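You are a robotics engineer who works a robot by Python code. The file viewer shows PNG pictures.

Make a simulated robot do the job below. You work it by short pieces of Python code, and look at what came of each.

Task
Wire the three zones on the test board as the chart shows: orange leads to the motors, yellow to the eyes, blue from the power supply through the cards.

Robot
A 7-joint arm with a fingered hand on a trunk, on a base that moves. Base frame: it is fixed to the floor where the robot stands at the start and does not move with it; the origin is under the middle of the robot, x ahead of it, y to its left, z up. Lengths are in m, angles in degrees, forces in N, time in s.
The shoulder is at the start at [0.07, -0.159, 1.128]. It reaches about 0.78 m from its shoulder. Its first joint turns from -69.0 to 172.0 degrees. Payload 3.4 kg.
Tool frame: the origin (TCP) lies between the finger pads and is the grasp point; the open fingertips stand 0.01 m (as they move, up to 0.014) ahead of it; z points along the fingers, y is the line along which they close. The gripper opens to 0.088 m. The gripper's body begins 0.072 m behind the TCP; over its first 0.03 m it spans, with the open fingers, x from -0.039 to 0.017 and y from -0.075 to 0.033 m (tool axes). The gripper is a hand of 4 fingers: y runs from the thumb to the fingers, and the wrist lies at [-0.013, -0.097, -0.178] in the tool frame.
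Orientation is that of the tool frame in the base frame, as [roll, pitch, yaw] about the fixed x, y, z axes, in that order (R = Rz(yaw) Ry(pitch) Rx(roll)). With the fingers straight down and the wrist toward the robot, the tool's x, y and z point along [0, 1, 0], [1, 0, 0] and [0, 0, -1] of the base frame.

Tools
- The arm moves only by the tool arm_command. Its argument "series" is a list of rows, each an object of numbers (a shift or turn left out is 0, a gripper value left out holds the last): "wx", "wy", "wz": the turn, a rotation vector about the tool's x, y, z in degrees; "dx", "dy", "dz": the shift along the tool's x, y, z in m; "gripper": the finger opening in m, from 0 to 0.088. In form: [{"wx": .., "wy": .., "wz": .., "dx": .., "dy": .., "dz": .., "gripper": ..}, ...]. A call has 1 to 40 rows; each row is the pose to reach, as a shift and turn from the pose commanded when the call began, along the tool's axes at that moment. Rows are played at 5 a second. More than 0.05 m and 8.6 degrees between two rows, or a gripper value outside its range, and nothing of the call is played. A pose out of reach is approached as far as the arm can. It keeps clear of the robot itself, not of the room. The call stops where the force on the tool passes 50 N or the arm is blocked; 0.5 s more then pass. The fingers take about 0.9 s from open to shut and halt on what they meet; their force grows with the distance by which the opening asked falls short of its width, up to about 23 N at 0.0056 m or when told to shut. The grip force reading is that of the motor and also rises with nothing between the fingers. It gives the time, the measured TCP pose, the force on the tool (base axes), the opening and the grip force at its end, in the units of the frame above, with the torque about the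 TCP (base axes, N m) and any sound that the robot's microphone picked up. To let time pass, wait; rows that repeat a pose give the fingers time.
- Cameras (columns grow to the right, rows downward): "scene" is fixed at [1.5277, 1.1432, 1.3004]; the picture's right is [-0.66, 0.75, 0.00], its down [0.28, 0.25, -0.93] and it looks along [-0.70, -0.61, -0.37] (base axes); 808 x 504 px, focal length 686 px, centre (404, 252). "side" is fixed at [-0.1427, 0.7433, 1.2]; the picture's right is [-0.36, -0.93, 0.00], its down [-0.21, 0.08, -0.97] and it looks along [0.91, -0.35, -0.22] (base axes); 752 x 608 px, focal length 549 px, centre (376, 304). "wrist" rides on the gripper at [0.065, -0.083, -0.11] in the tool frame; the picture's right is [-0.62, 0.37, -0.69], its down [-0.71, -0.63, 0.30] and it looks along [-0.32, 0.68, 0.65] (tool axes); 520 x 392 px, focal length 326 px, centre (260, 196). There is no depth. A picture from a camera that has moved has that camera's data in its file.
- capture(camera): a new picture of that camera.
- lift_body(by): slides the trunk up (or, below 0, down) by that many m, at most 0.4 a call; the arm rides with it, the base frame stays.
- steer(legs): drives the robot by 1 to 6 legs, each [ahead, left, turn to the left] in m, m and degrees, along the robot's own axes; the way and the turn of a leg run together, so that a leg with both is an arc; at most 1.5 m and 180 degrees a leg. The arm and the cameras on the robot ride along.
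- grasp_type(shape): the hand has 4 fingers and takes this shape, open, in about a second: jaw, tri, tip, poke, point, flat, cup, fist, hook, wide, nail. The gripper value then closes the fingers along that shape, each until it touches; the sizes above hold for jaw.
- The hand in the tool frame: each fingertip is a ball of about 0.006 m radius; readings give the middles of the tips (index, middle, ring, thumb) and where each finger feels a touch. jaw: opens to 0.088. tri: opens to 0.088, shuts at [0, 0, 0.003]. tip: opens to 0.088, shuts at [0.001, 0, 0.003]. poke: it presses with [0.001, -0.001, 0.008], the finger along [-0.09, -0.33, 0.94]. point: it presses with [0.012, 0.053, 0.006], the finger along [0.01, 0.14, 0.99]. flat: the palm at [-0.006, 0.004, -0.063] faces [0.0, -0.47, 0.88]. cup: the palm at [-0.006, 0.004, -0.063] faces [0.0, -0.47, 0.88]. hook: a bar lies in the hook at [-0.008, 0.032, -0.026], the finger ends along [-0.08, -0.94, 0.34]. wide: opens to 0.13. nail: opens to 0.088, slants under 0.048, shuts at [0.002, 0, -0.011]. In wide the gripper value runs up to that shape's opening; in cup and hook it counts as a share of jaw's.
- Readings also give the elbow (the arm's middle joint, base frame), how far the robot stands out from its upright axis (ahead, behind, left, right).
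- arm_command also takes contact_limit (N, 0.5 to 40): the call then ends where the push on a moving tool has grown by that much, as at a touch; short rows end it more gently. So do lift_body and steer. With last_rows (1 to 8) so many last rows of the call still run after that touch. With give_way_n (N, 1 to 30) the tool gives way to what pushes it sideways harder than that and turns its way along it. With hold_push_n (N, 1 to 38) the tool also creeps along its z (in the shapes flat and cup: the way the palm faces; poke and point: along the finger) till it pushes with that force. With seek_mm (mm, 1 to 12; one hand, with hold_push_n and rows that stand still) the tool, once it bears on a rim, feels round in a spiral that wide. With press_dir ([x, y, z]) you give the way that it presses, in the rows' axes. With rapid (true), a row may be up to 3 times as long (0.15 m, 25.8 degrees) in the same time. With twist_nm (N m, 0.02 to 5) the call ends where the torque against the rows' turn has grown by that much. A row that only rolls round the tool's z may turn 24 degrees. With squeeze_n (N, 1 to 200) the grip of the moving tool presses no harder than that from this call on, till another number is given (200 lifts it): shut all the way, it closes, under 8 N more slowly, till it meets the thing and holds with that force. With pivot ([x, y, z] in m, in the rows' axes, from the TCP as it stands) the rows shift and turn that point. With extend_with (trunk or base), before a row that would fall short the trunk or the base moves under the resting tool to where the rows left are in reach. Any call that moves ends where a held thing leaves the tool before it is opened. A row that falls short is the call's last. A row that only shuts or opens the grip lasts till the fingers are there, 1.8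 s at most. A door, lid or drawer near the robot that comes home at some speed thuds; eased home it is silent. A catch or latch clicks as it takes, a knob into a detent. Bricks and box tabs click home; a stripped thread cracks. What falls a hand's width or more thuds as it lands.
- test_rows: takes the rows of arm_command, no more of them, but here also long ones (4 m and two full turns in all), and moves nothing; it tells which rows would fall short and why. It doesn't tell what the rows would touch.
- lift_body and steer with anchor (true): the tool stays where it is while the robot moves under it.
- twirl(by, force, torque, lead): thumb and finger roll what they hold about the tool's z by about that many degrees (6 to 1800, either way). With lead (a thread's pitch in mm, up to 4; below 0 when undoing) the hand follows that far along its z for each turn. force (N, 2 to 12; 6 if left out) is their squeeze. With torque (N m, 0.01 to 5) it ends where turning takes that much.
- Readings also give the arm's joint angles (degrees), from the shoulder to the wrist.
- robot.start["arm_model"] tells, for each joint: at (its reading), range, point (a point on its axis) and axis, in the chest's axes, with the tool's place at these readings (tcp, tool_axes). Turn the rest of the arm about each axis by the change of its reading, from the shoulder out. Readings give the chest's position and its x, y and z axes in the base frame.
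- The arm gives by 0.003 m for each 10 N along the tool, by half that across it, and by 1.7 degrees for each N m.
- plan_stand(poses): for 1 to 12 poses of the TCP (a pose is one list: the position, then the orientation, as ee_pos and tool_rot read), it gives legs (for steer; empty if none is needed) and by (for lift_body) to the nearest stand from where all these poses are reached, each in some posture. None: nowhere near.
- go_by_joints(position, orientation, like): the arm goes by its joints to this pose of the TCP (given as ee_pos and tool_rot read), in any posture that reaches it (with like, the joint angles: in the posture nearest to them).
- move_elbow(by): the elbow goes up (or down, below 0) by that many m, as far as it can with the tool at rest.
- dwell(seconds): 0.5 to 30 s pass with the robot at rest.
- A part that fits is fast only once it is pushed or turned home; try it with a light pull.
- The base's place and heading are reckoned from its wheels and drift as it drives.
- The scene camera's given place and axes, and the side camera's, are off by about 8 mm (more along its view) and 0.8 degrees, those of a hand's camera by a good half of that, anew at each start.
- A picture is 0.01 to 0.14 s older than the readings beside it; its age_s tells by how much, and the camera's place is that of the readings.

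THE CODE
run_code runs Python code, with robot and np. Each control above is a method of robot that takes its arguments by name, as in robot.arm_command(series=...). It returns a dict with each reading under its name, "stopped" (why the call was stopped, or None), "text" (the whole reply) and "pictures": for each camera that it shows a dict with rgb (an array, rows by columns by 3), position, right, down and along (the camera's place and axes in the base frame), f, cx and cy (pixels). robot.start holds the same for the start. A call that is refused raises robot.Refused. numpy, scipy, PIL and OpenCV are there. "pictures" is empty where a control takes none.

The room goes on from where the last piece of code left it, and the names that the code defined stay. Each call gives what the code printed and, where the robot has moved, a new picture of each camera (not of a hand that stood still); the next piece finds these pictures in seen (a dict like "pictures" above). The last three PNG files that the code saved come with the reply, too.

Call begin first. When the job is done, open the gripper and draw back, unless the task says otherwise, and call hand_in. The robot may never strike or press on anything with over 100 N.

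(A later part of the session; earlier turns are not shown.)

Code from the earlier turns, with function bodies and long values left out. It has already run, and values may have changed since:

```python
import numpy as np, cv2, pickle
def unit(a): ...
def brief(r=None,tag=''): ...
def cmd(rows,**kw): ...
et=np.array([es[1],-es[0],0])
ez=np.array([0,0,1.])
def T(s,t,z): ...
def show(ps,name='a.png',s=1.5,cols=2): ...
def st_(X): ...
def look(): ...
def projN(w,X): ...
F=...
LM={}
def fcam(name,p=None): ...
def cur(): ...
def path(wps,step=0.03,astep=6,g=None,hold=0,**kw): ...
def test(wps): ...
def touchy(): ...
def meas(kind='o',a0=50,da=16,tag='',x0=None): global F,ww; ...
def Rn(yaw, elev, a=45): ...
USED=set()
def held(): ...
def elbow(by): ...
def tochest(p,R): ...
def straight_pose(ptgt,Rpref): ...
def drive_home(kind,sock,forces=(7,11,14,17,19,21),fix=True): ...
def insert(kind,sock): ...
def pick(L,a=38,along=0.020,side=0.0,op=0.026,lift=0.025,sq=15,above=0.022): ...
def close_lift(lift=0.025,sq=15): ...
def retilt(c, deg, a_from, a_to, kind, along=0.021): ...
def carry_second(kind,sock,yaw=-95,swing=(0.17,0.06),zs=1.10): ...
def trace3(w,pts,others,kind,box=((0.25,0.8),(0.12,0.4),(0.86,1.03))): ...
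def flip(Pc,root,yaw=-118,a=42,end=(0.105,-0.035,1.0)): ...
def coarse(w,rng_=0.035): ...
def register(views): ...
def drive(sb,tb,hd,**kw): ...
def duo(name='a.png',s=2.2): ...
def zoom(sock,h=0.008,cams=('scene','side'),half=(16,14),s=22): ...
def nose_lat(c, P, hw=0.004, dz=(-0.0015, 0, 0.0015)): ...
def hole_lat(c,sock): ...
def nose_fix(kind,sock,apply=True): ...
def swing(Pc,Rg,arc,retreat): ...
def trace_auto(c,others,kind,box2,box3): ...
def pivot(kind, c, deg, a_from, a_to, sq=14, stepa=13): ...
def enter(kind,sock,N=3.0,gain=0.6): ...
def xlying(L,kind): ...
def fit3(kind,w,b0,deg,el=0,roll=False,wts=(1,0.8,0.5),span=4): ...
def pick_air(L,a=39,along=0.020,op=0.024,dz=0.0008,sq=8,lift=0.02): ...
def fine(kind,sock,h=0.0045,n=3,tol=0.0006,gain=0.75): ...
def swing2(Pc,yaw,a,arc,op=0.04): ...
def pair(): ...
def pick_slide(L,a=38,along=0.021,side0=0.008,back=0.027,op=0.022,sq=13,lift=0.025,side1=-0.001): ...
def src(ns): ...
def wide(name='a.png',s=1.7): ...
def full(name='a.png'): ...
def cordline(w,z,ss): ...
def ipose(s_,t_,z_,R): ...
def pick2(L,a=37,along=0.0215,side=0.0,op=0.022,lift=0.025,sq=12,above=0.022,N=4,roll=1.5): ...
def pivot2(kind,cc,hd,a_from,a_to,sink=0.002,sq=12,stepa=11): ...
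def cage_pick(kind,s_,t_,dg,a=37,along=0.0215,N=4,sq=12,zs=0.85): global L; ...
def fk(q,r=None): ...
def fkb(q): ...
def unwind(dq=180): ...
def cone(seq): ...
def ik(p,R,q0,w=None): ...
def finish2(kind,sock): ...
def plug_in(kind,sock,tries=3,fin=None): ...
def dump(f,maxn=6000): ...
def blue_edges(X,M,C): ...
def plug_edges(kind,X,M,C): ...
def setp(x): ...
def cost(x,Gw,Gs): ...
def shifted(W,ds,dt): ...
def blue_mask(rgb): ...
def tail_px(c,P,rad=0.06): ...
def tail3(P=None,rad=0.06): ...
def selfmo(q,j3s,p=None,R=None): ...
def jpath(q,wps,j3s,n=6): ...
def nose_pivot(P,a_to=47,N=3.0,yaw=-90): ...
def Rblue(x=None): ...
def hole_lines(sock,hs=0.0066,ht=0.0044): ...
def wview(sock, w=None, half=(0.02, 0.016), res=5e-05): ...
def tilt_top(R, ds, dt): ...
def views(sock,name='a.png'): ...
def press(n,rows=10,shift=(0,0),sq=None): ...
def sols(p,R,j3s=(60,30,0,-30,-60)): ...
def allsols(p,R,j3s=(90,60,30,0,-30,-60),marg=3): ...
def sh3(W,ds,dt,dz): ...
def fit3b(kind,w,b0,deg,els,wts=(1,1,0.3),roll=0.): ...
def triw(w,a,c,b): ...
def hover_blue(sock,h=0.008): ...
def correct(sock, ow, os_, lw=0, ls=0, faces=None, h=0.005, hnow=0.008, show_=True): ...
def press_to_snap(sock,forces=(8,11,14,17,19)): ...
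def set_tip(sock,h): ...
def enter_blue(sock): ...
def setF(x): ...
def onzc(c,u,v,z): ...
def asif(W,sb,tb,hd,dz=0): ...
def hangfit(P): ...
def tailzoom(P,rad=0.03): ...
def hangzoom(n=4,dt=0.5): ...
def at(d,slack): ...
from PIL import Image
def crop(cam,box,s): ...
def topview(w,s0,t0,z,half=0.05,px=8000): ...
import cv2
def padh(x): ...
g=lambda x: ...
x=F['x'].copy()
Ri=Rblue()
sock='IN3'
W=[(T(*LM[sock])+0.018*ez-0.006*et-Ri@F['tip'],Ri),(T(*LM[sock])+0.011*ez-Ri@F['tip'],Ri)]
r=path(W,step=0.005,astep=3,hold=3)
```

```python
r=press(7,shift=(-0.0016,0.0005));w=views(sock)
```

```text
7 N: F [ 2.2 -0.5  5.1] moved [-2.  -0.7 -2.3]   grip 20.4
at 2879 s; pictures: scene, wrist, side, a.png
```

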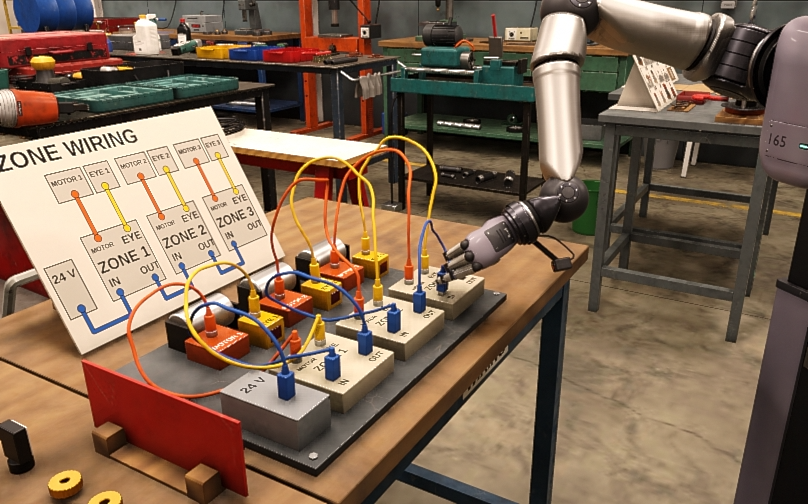

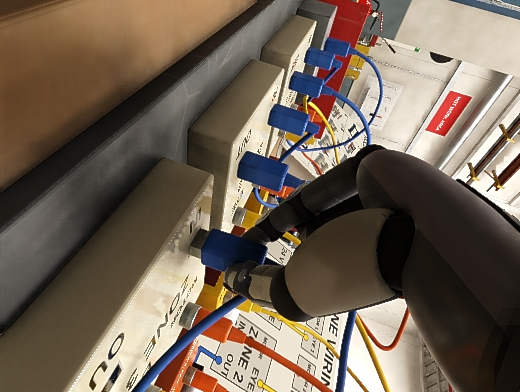

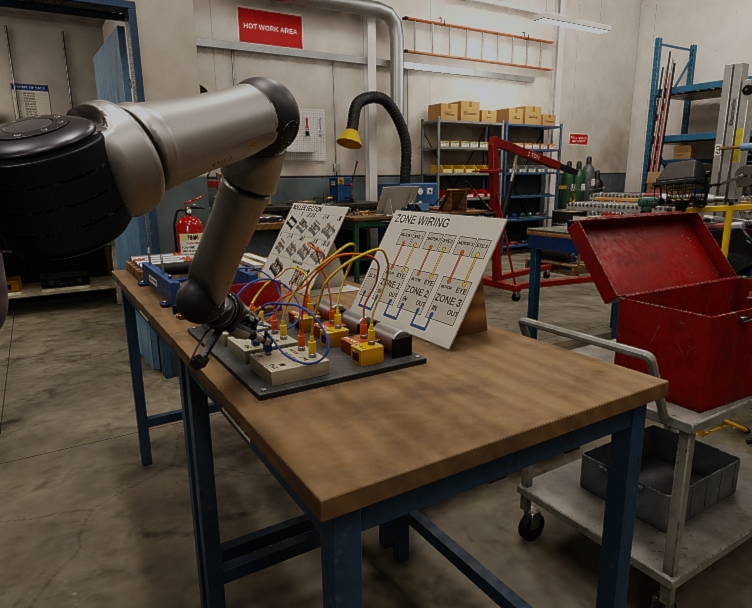

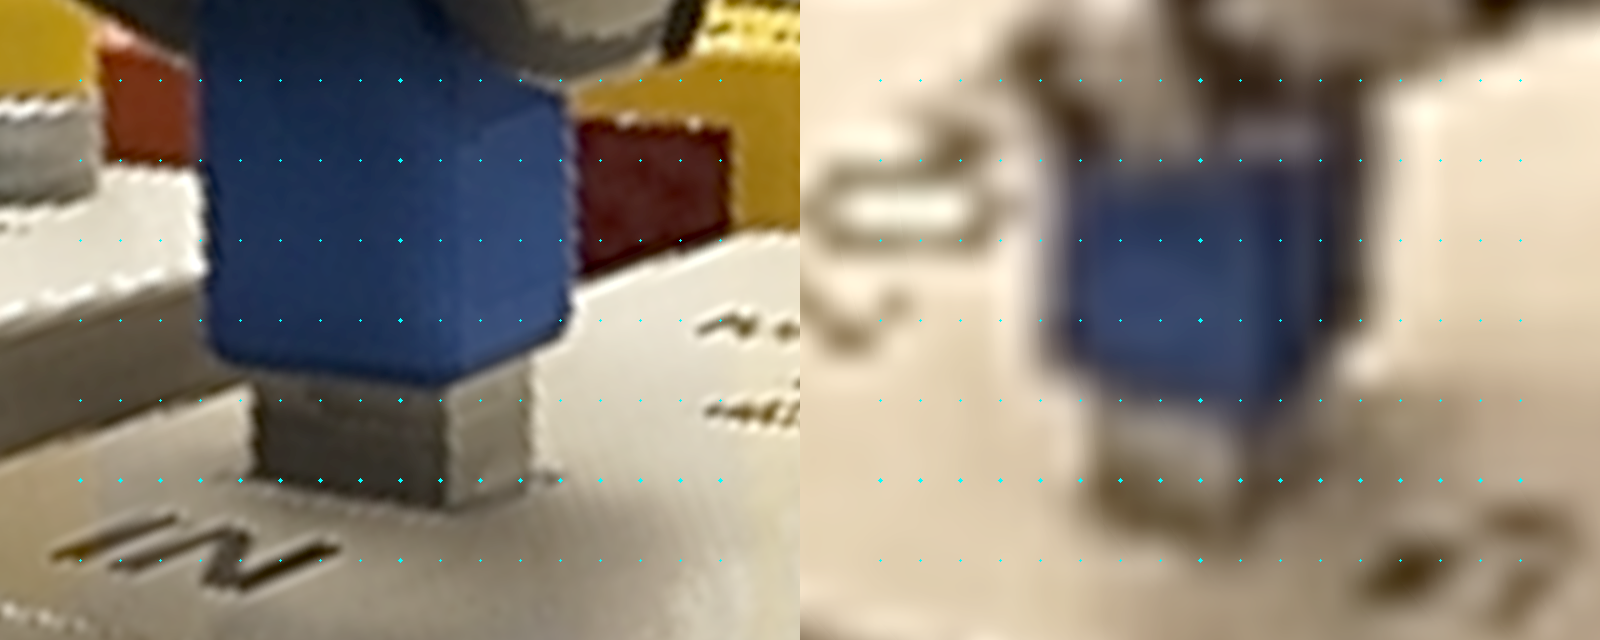

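```python
ok=press_to_snap(sock,forces=(9,11.5,14,17,19));print(ok)
```

```text
9 N: F [ 2.3 -0.3  7.5] moved [ 0.2  1.8 -1.2]   grip 20.4
11.5 N: F [ 2.  -0.1 10.3] moved [ 0.  -2.2 -1. ]   grip 22.9
14 N: F [ 2.1 -0.  12.6] moved [ 0.8  1.  -2.1]   grip 23.4
17 N: F [ 2.6  0.3 14. ] moved [ 0.5  0.5 -3.2] snap  grip 23.1
True
at 2888 s; pictures: scene, wrist, side, a.png
```

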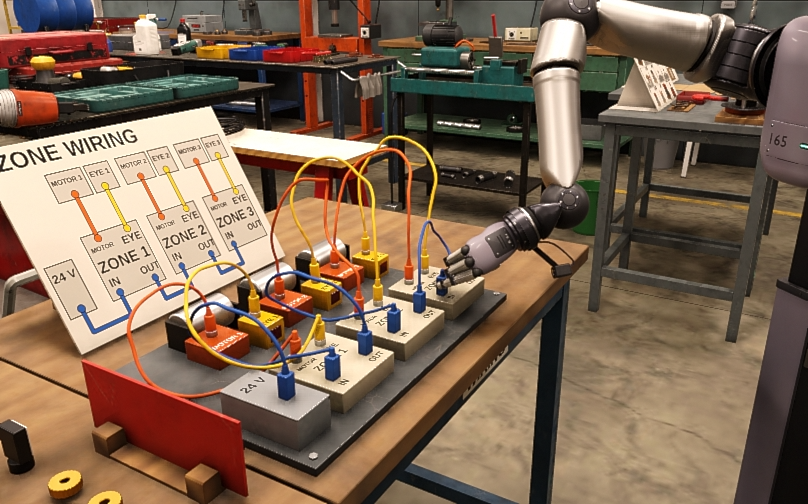

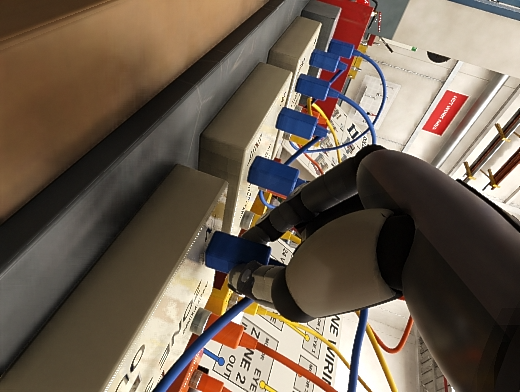

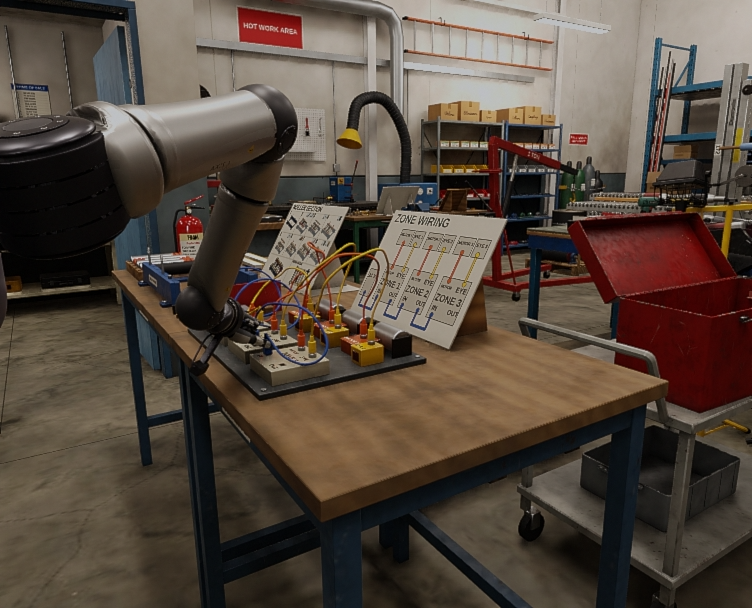

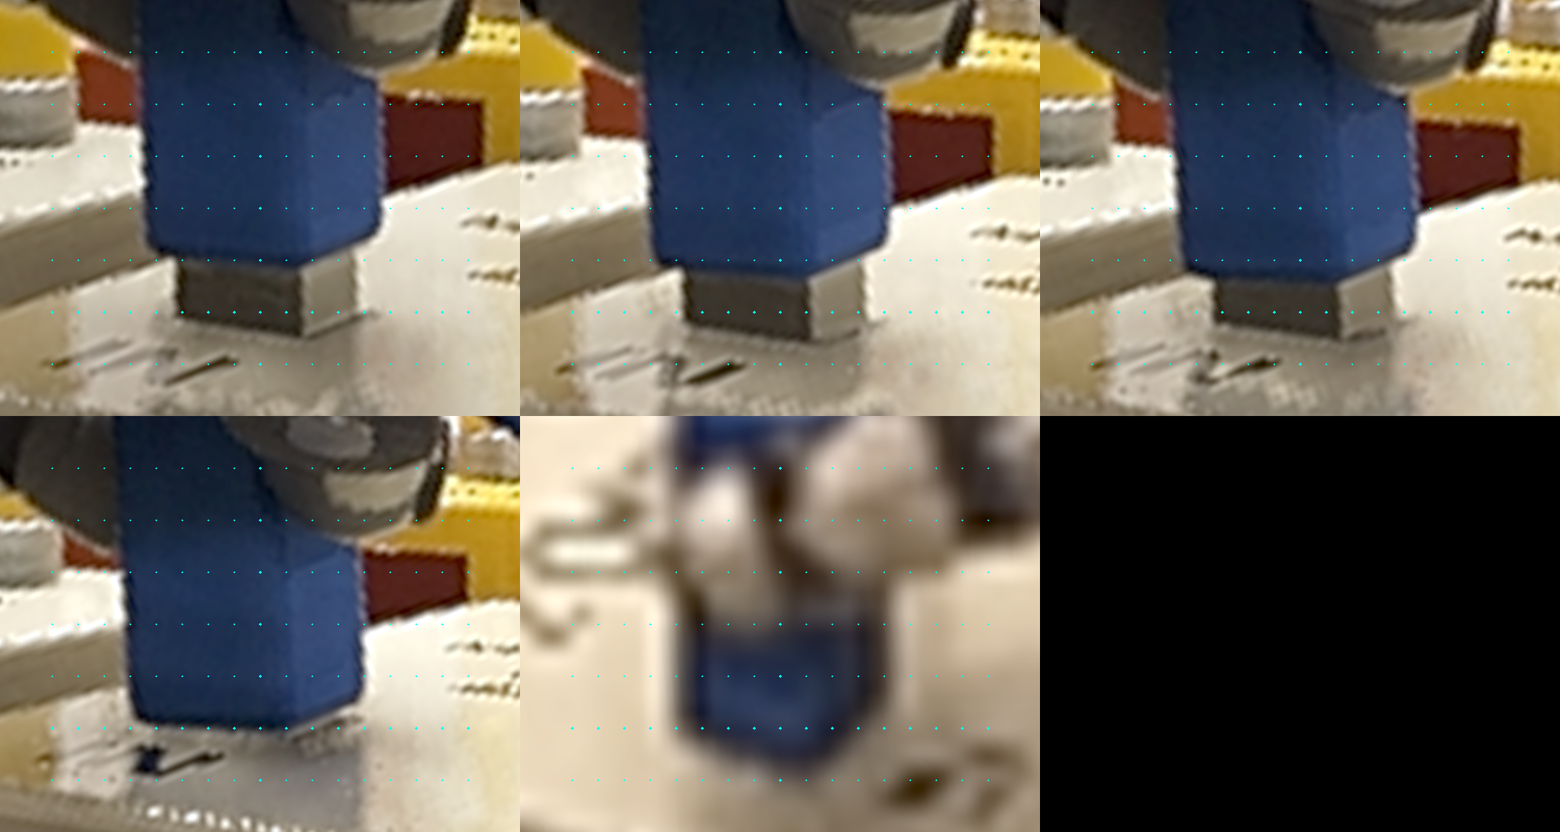

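```python
r=press(18,rows=6);a=wview(sock,look())[0]
x=finish2('b',sock);brief();b=wview(sock,look())[0];show([a,b],s=1)
```

```text
18 N: F [ 1.5  0.6 16.7] moved [-2.1 -0.9 -2.3]   grip 22.7
 standing IN3 lean [1.4 3.8] gap mm 0.6 [-0.2  0.2] 52
 p [0.822, 0.7022, 0.9224] [173.6, 52.3, 104.0] F [-0.6, 0.8, -0.7] w 0.0297 0.0 q [114, 20, 25, 115, 13, 66, -96]  {'mean force': [0.06, -0.08, 0.12]}
at 2895 s; pictures: scene, wrist, side, a.png
```

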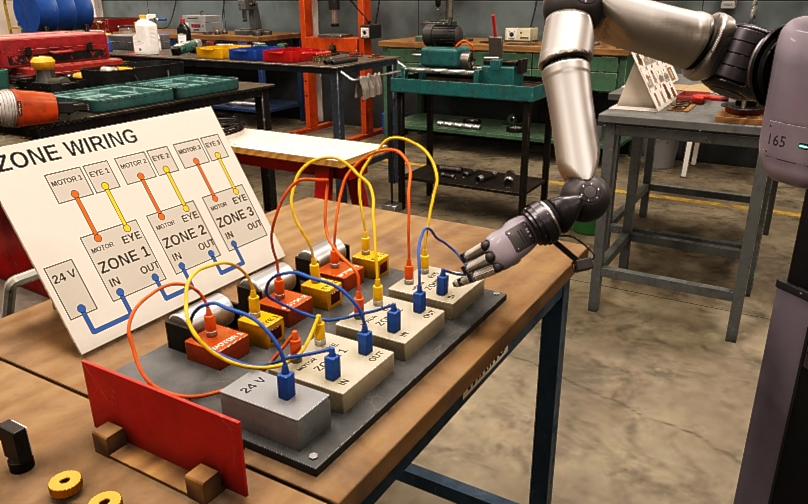

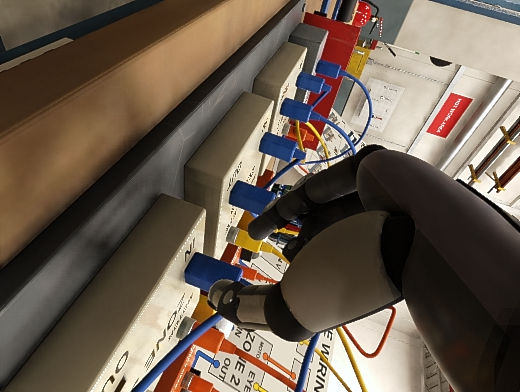

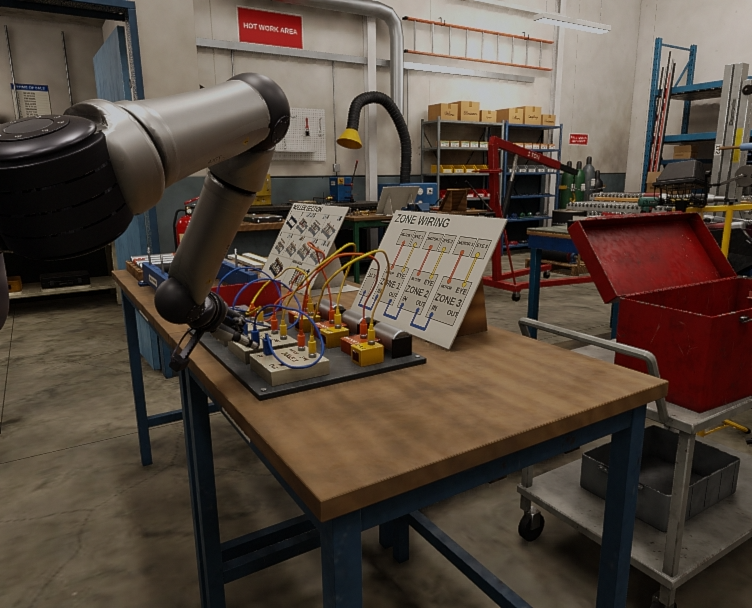

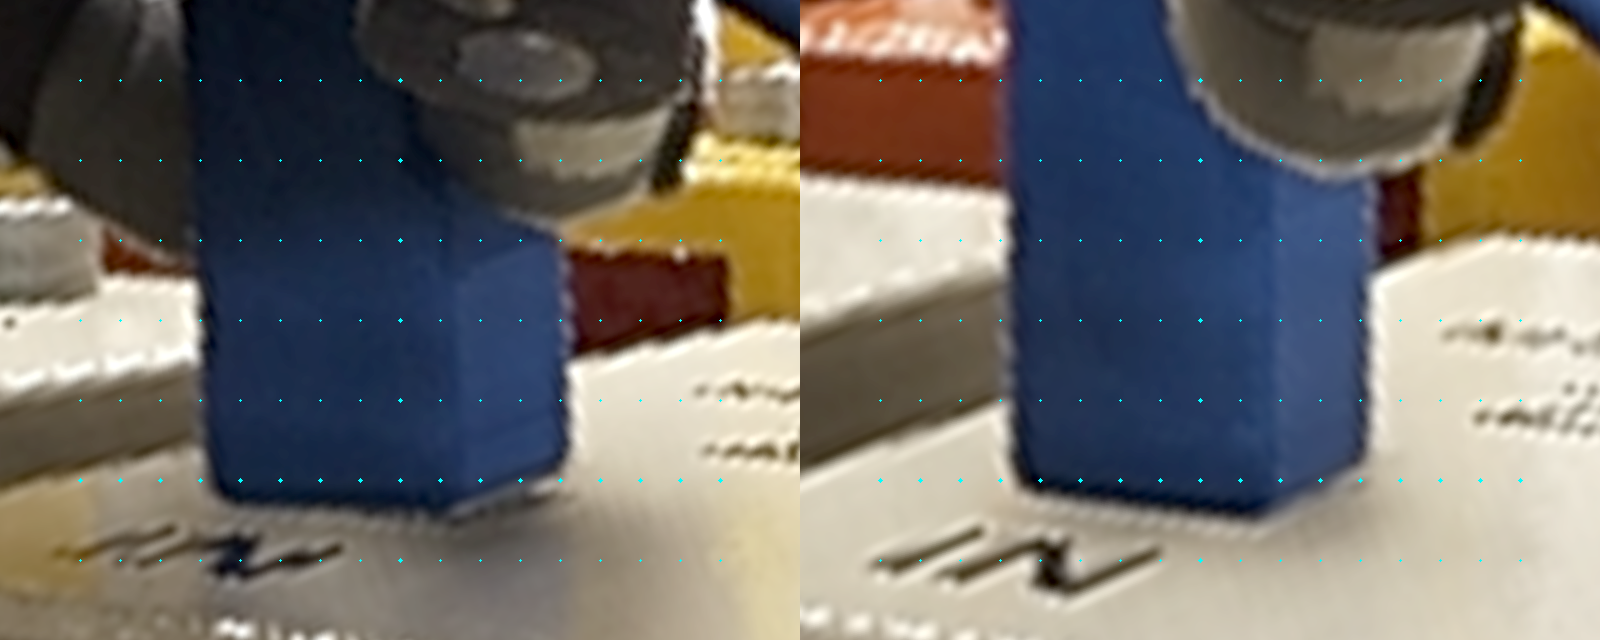

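```python
p,R=cur();q=st_(p)
W=[(T(q[0]+0.005,0.025,0.945),Rn(-90,-90,52)),(T(0.42,0.0,1.0),Rn(-90,-90,47)),(T(0.44,-0.005,1.06),Rn(-90,-85,42))]
print(test(W))
r=path(W,step=0.012,hold=2);brief();print(r['stopped'])
print(list(LM.keys()),USED)
```

```text
ok
 p [0.8494, 0.7626, 1.0614] [-179.7, 37.0, 109.4] F [0.2, 0.2, -0.3] w 0.0297 0.0 q [138, 20, 36, 114, 58, 43, -123]  {'mean force': [-0.05, 0.44, 0.11]}
None
['cM3', 'cE3', 'IN3', 'OUT3', 'M3', 'E3', 'cM2', 'cE2', 'IN2', 'OUT2', 'M2', 'E2', 'cM1', 'cE1', 'IN1', 'OUT1', 'M1', 'E1', '24V'] {'M2', 'cE2', 'M3', 'IN1', 'cE3', 'cM1', 'E1', 'cM2', 'E2', '24V', 'OUT1', 'IN3', 'M1', 'IN2', 'OUT2', 'cM3', 'cE1', 'E3'}
at 2899 s; pictures: scene, wrist, side
```

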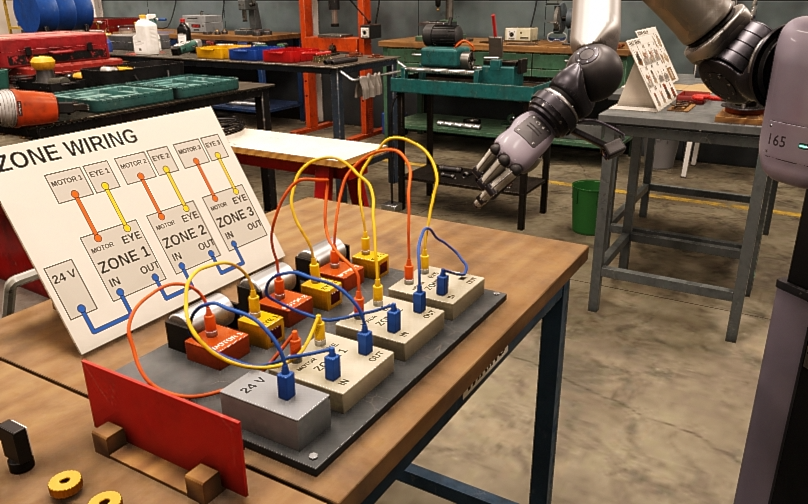

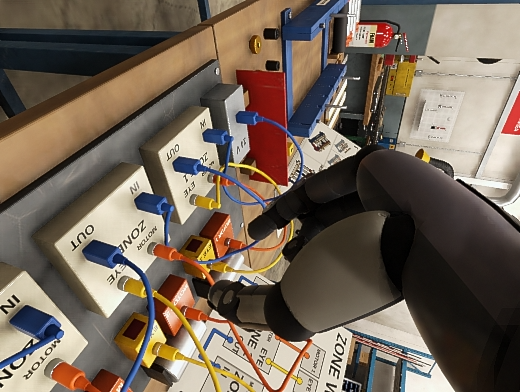

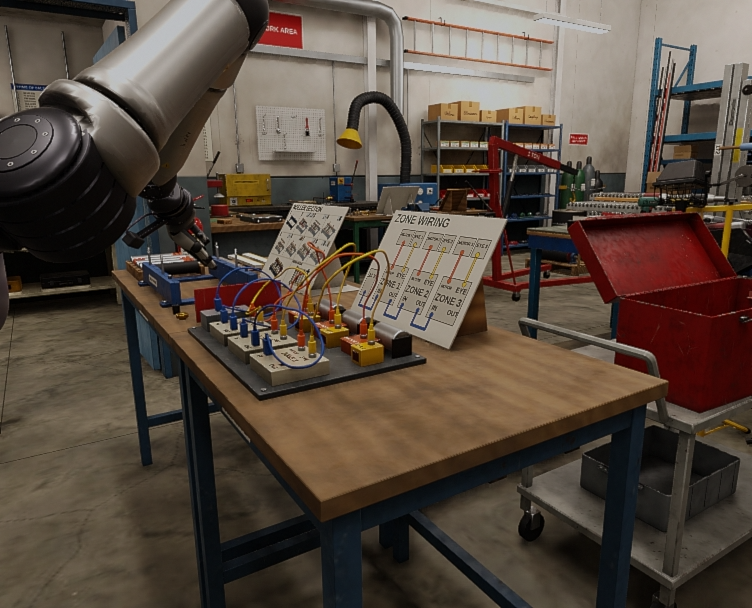

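```python
c=fcam('scene')
def tile(k,c,half=(0.016,0.026),res=0.0002):
    X=T(*LM[k]);v=unit((X-c['position'])*[1,1,0]);rs=np.cross(v,ez)
    xs=np.arange(-half[0],half[0],res);zs=np.arange(0.014+half[1],0.014-half[1],-res)
    P=X+xs[None,:,None]*rs+zs[:,None,None]*ez;u=projN(c,P.reshape(-1,3)).reshape(len(zs),len(xs),2)-0.5
    im=cv2.remap(c['rgb'],u[...,0].astype(np.float32),u[...,1].astype(np.float32),cv2.INTER_CUBIC)
    im=np.ascontiguousarray(np.clip(255*(im/255.)**0.8,0,255).astype(np.uint8))
    cv2.putText(im,k,(4,16),cv2.FONT_HERSHEY_SIMPLEX,0.55,(0,255,0),2);return im
rows=[['cM1','cE1','cM2','cE2','cM3','cE3'],['M1','E1','M2','E2','M3','E3'],['24V','IN1','OUT1','IN2','OUT2','IN3']]
im=np.vstack([np.hstack([tile(k,c) for k in r_]) for r_ in rows]);Image.fromarray(im).resize((int(im.shape[1]*1.4),int(im.shape[0]*1.4)),Image.BICUBIC).save('a.png')
Image.fromarray(crop('scene',(0,100,520,480),3)).save('b.png')
```

```text
at 2899 s; pictures: a.png, b.png
```

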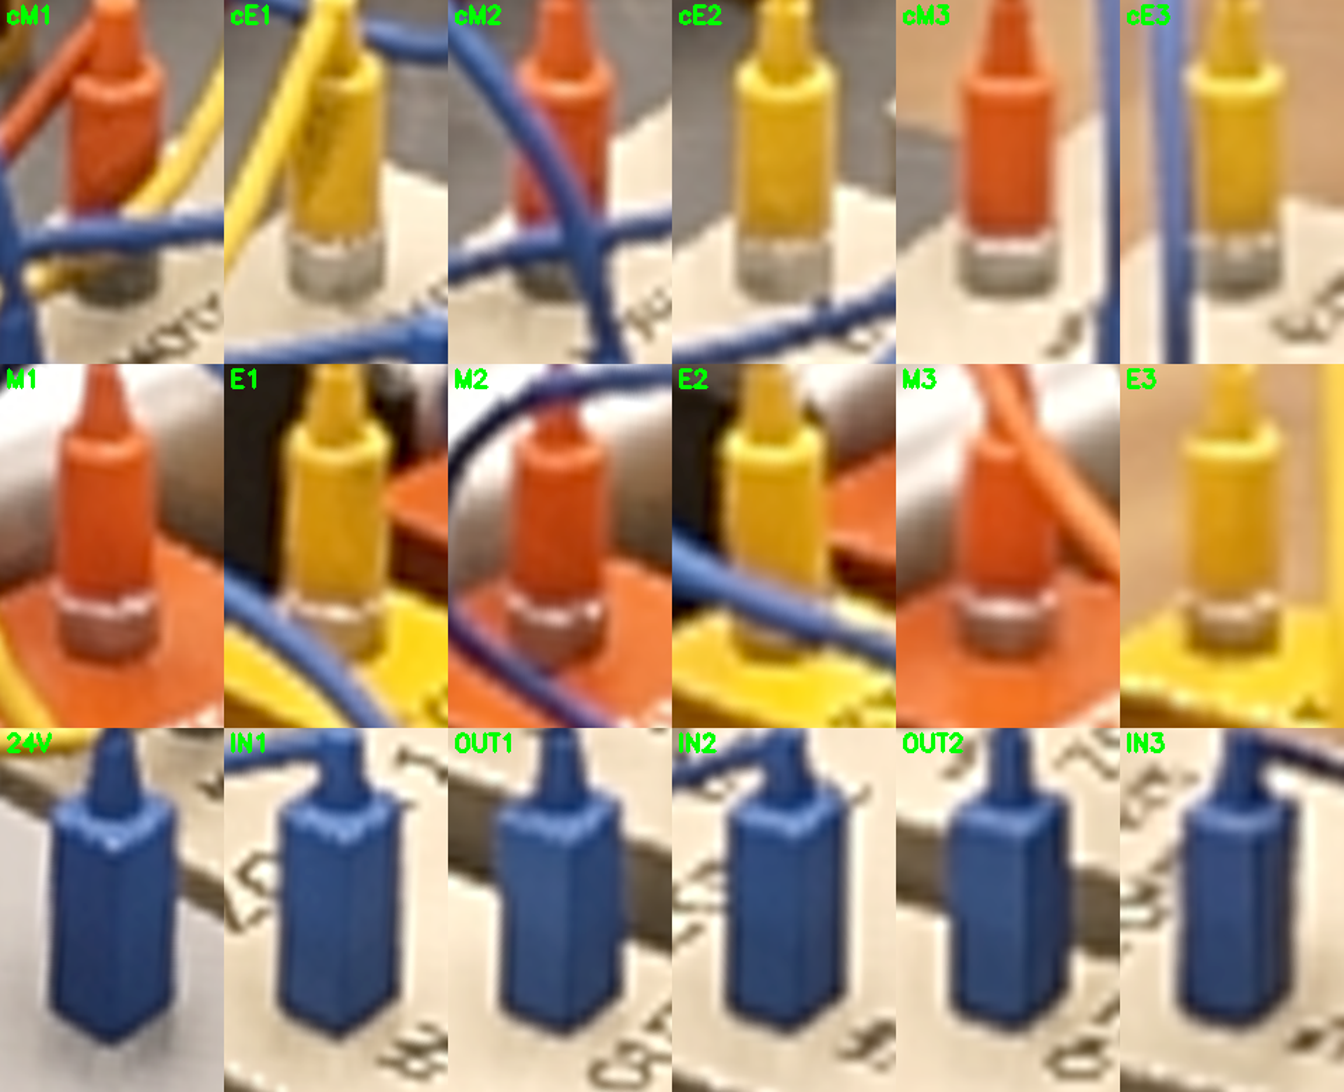

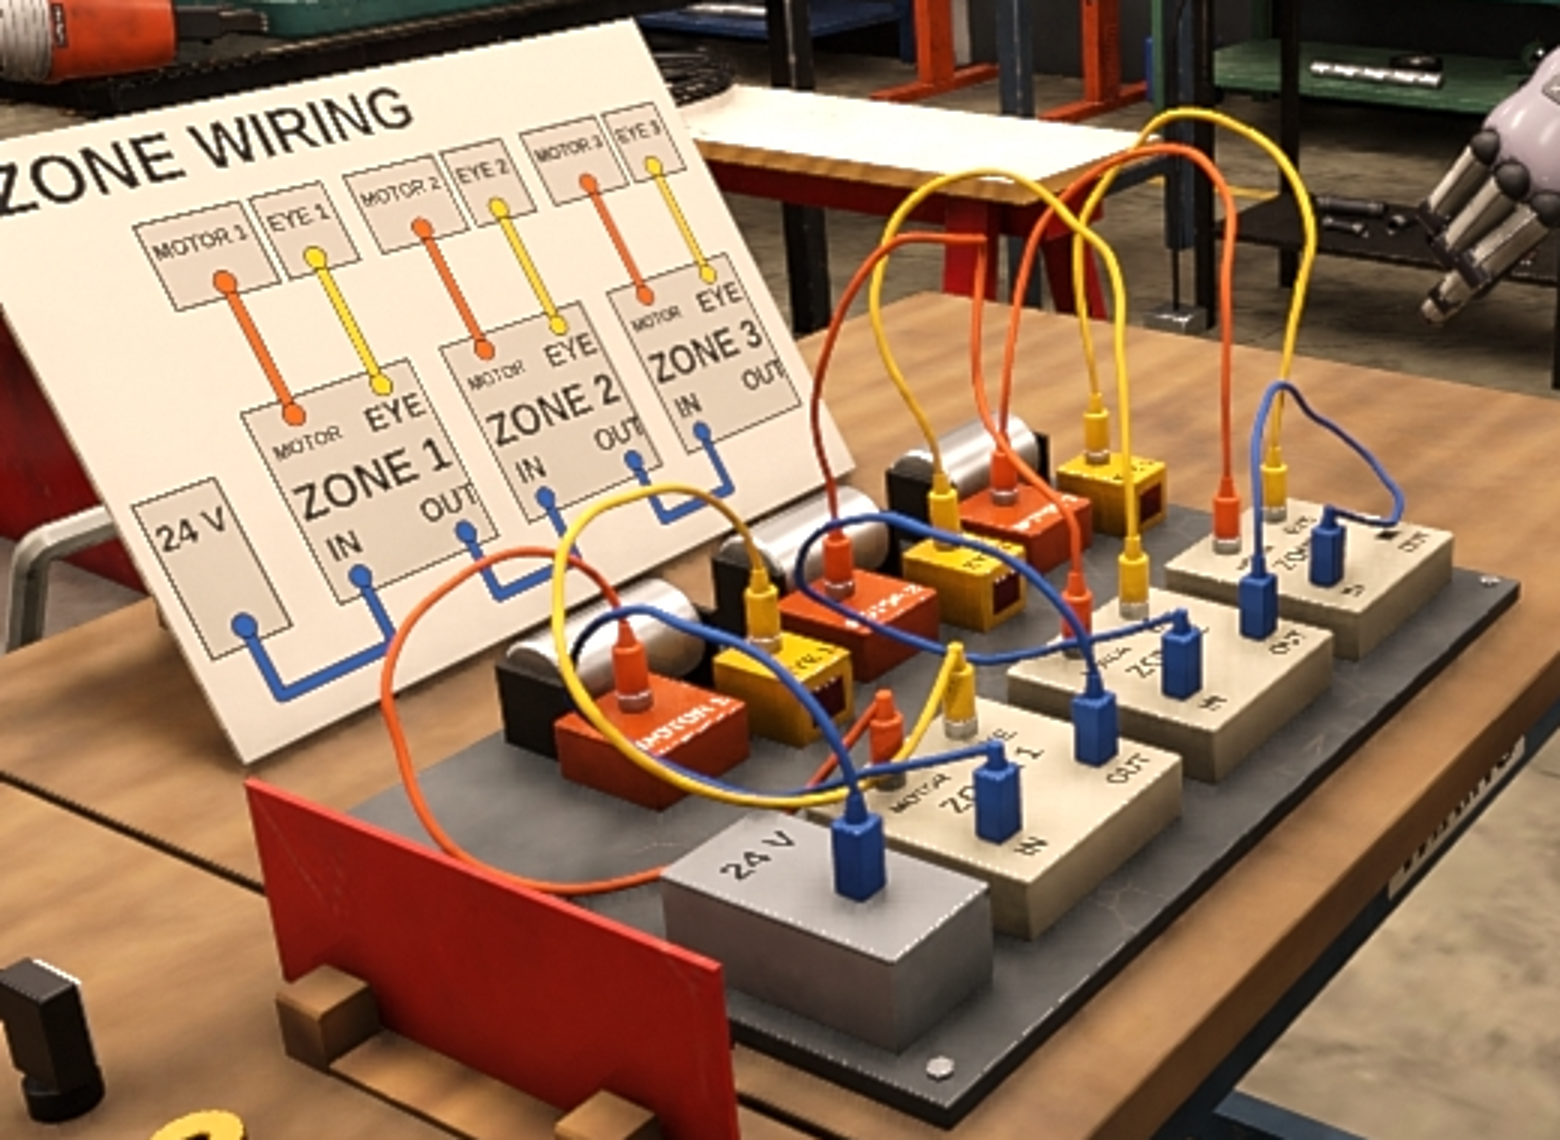

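```python
w=look();sd=fcam('side')
ks=['cM1','cE1','cM2','cE2','E2','M2']
im=np.vstack([np.hstack([tile(k,cc) for k in ks]) for cc in (w,sd)]);Image.fromarray(im).resize((int(im.shape[1]*1.5),int(im.shape[0]*1.5)),Image.BICUBIC).save('a.png')
# compare with the start pictures: anything else moved?
s0=robot.start['pictures']
Image.fromarray(np.vstack([s0['scene']['rgb'],seen['scene']['rgb']])).save('b.png')
Image.fromarray(np.hstack([s0['side']['rgb'],seen['side']['rgb']])).save('c.png')
```

```text
at 2899 s; pictures: a.png, b.png, c.png
```

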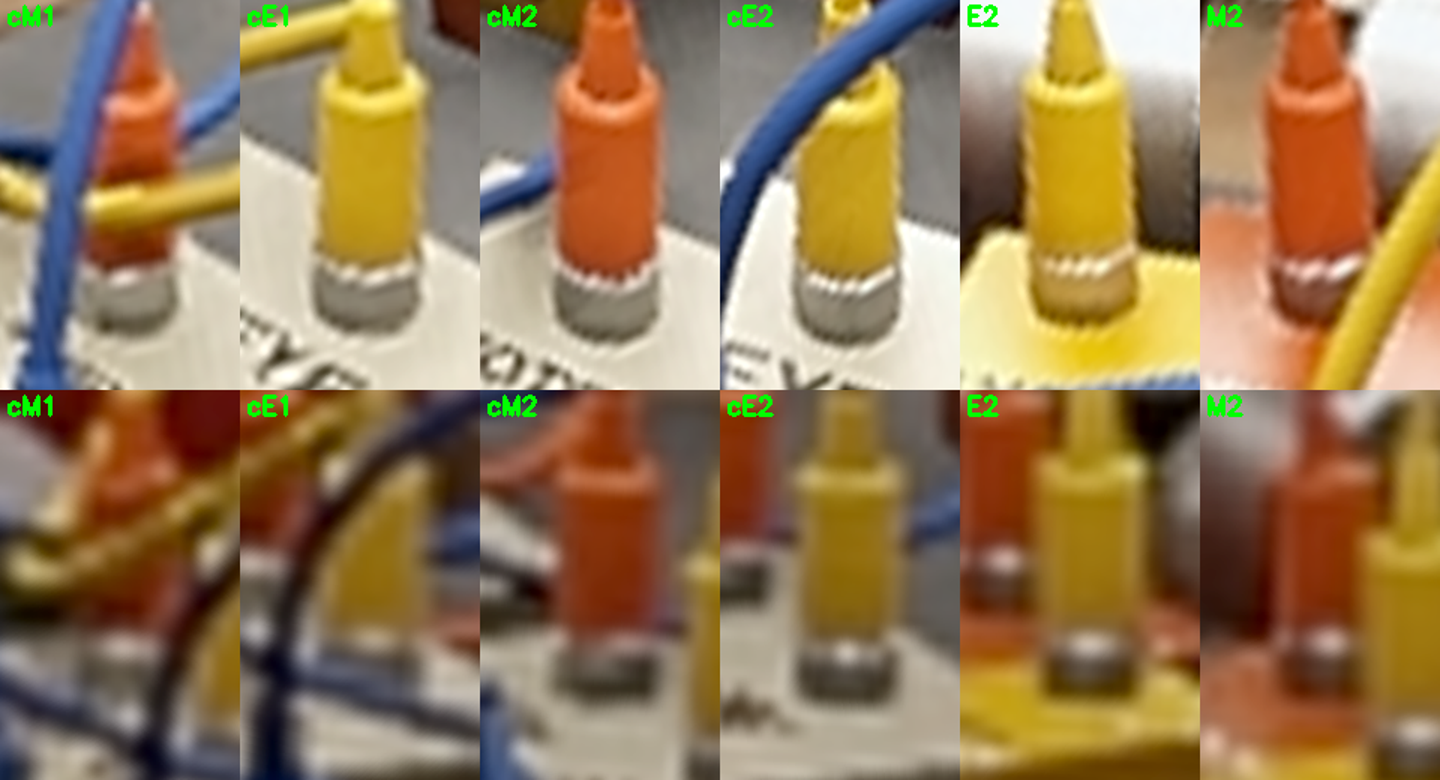

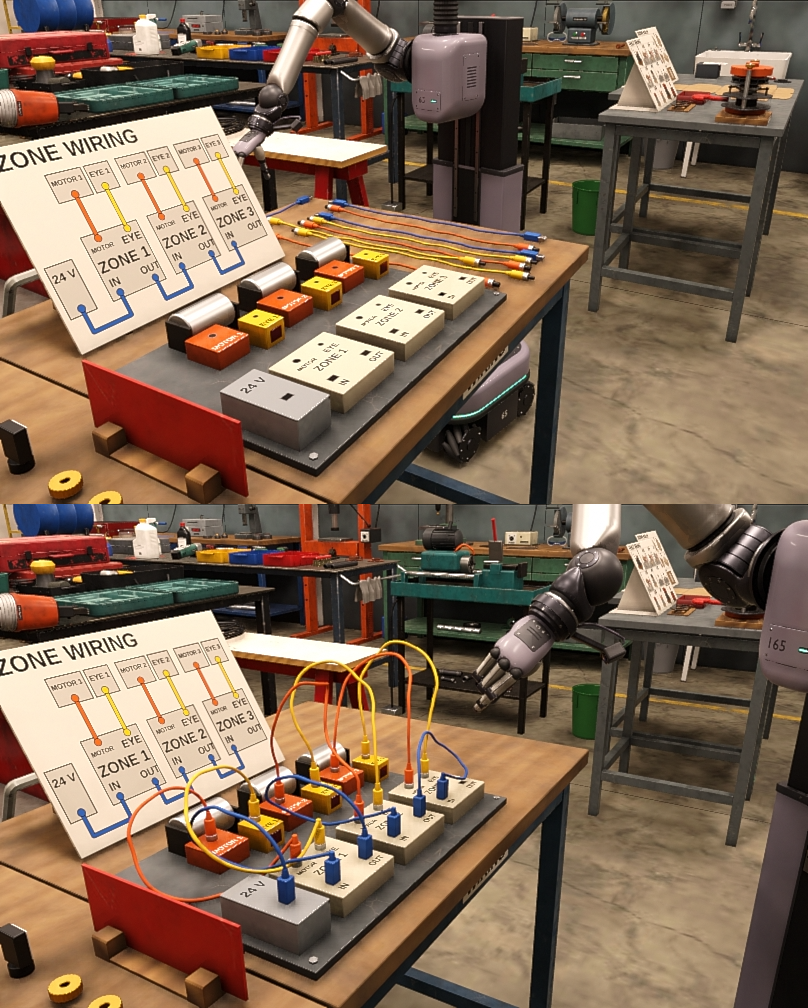

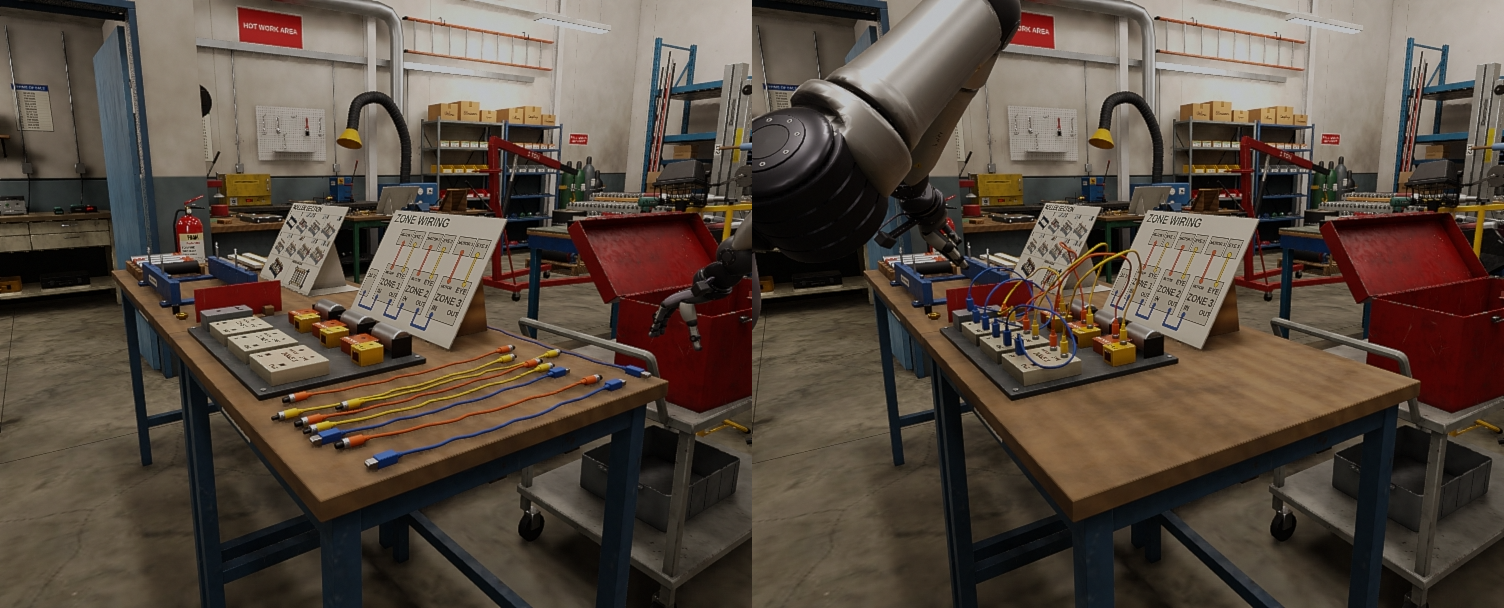

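```python
for W in ([(T(0.47,-0.04,1.12),Rn(-90,-70,42)),(T(0.50,-0.08,1.18),Rn(-90,-55,42))],[(T(0.48,-0.03,1.15),Rn(-90,-60,42))]):
    tx=test(W);print(tx)
    if tx=='ok':
        r=path(W,step=0.02,hold=1);print(r['stopped']);break
cmd([{'gripper':0.088}]*5);robot.dwell(seconds=3);brief()
c=robot.capture(camera='scene')['pictures']['scene'];c2=dict(fcam('scene'));c2['rgb']=c['rgb']
im=np.vstack([np.hstack([tile(k,c2) for k in r_]) for r_ in rows]);Image.fromarray(im).save('a.png')
```

```text
ok
None
 p [0.8824, 0.8525, 1.1797] [180.0, 6.7, 108.9] F [-0.2, 0.8, -0.6] w 0.0838 0.0 q [135, 22, 58, 88, 115, 48, -162]  {'mean force': [0.02, -0.06, 0.0]}
at 2910 s; pictures: scene, wrist, side, a.png
```

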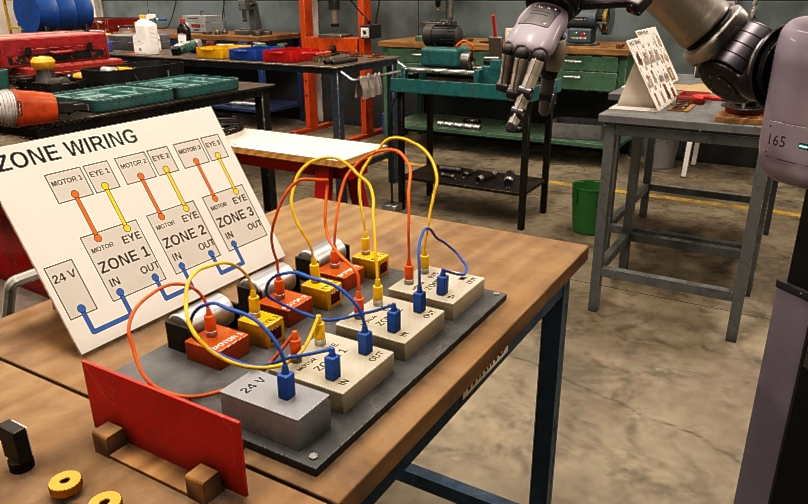

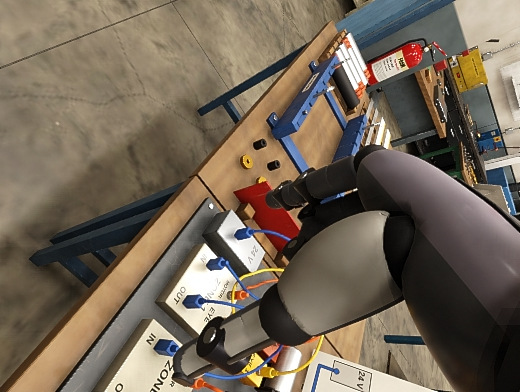

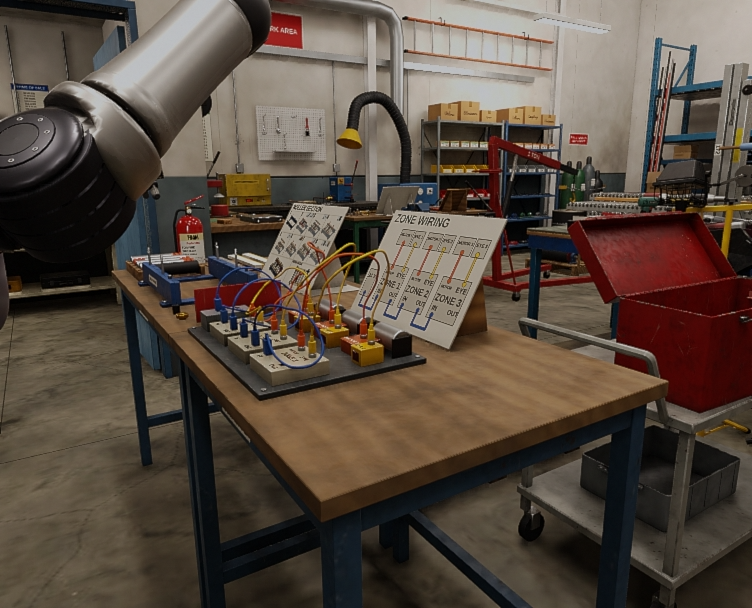

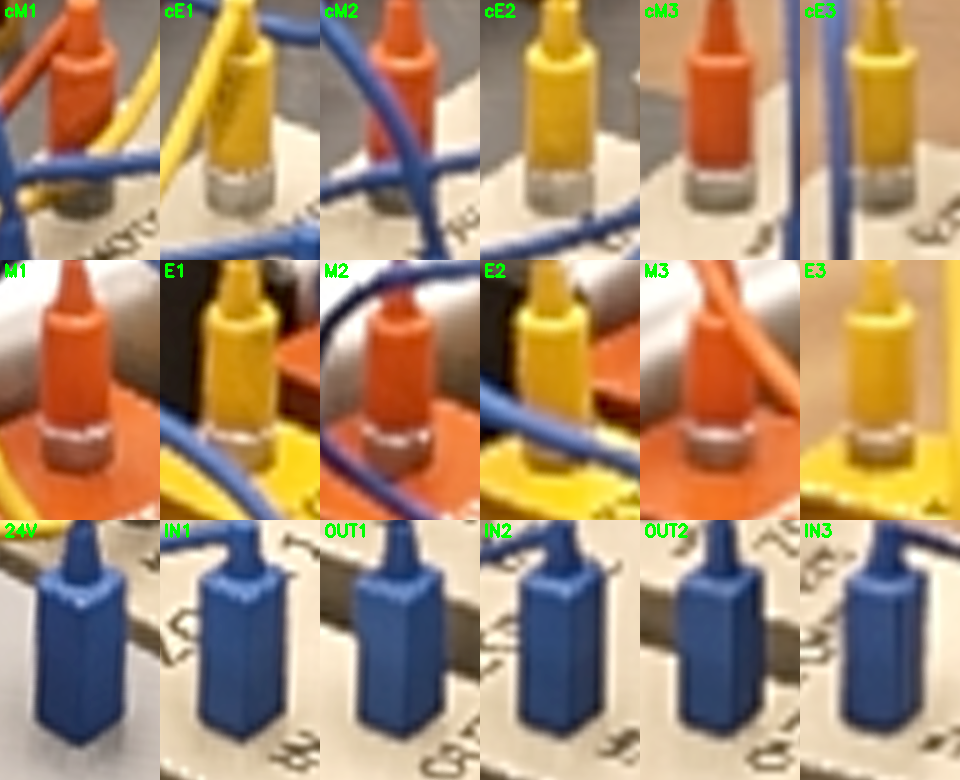

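Request:
hand_in()

```text
Handed in.
```

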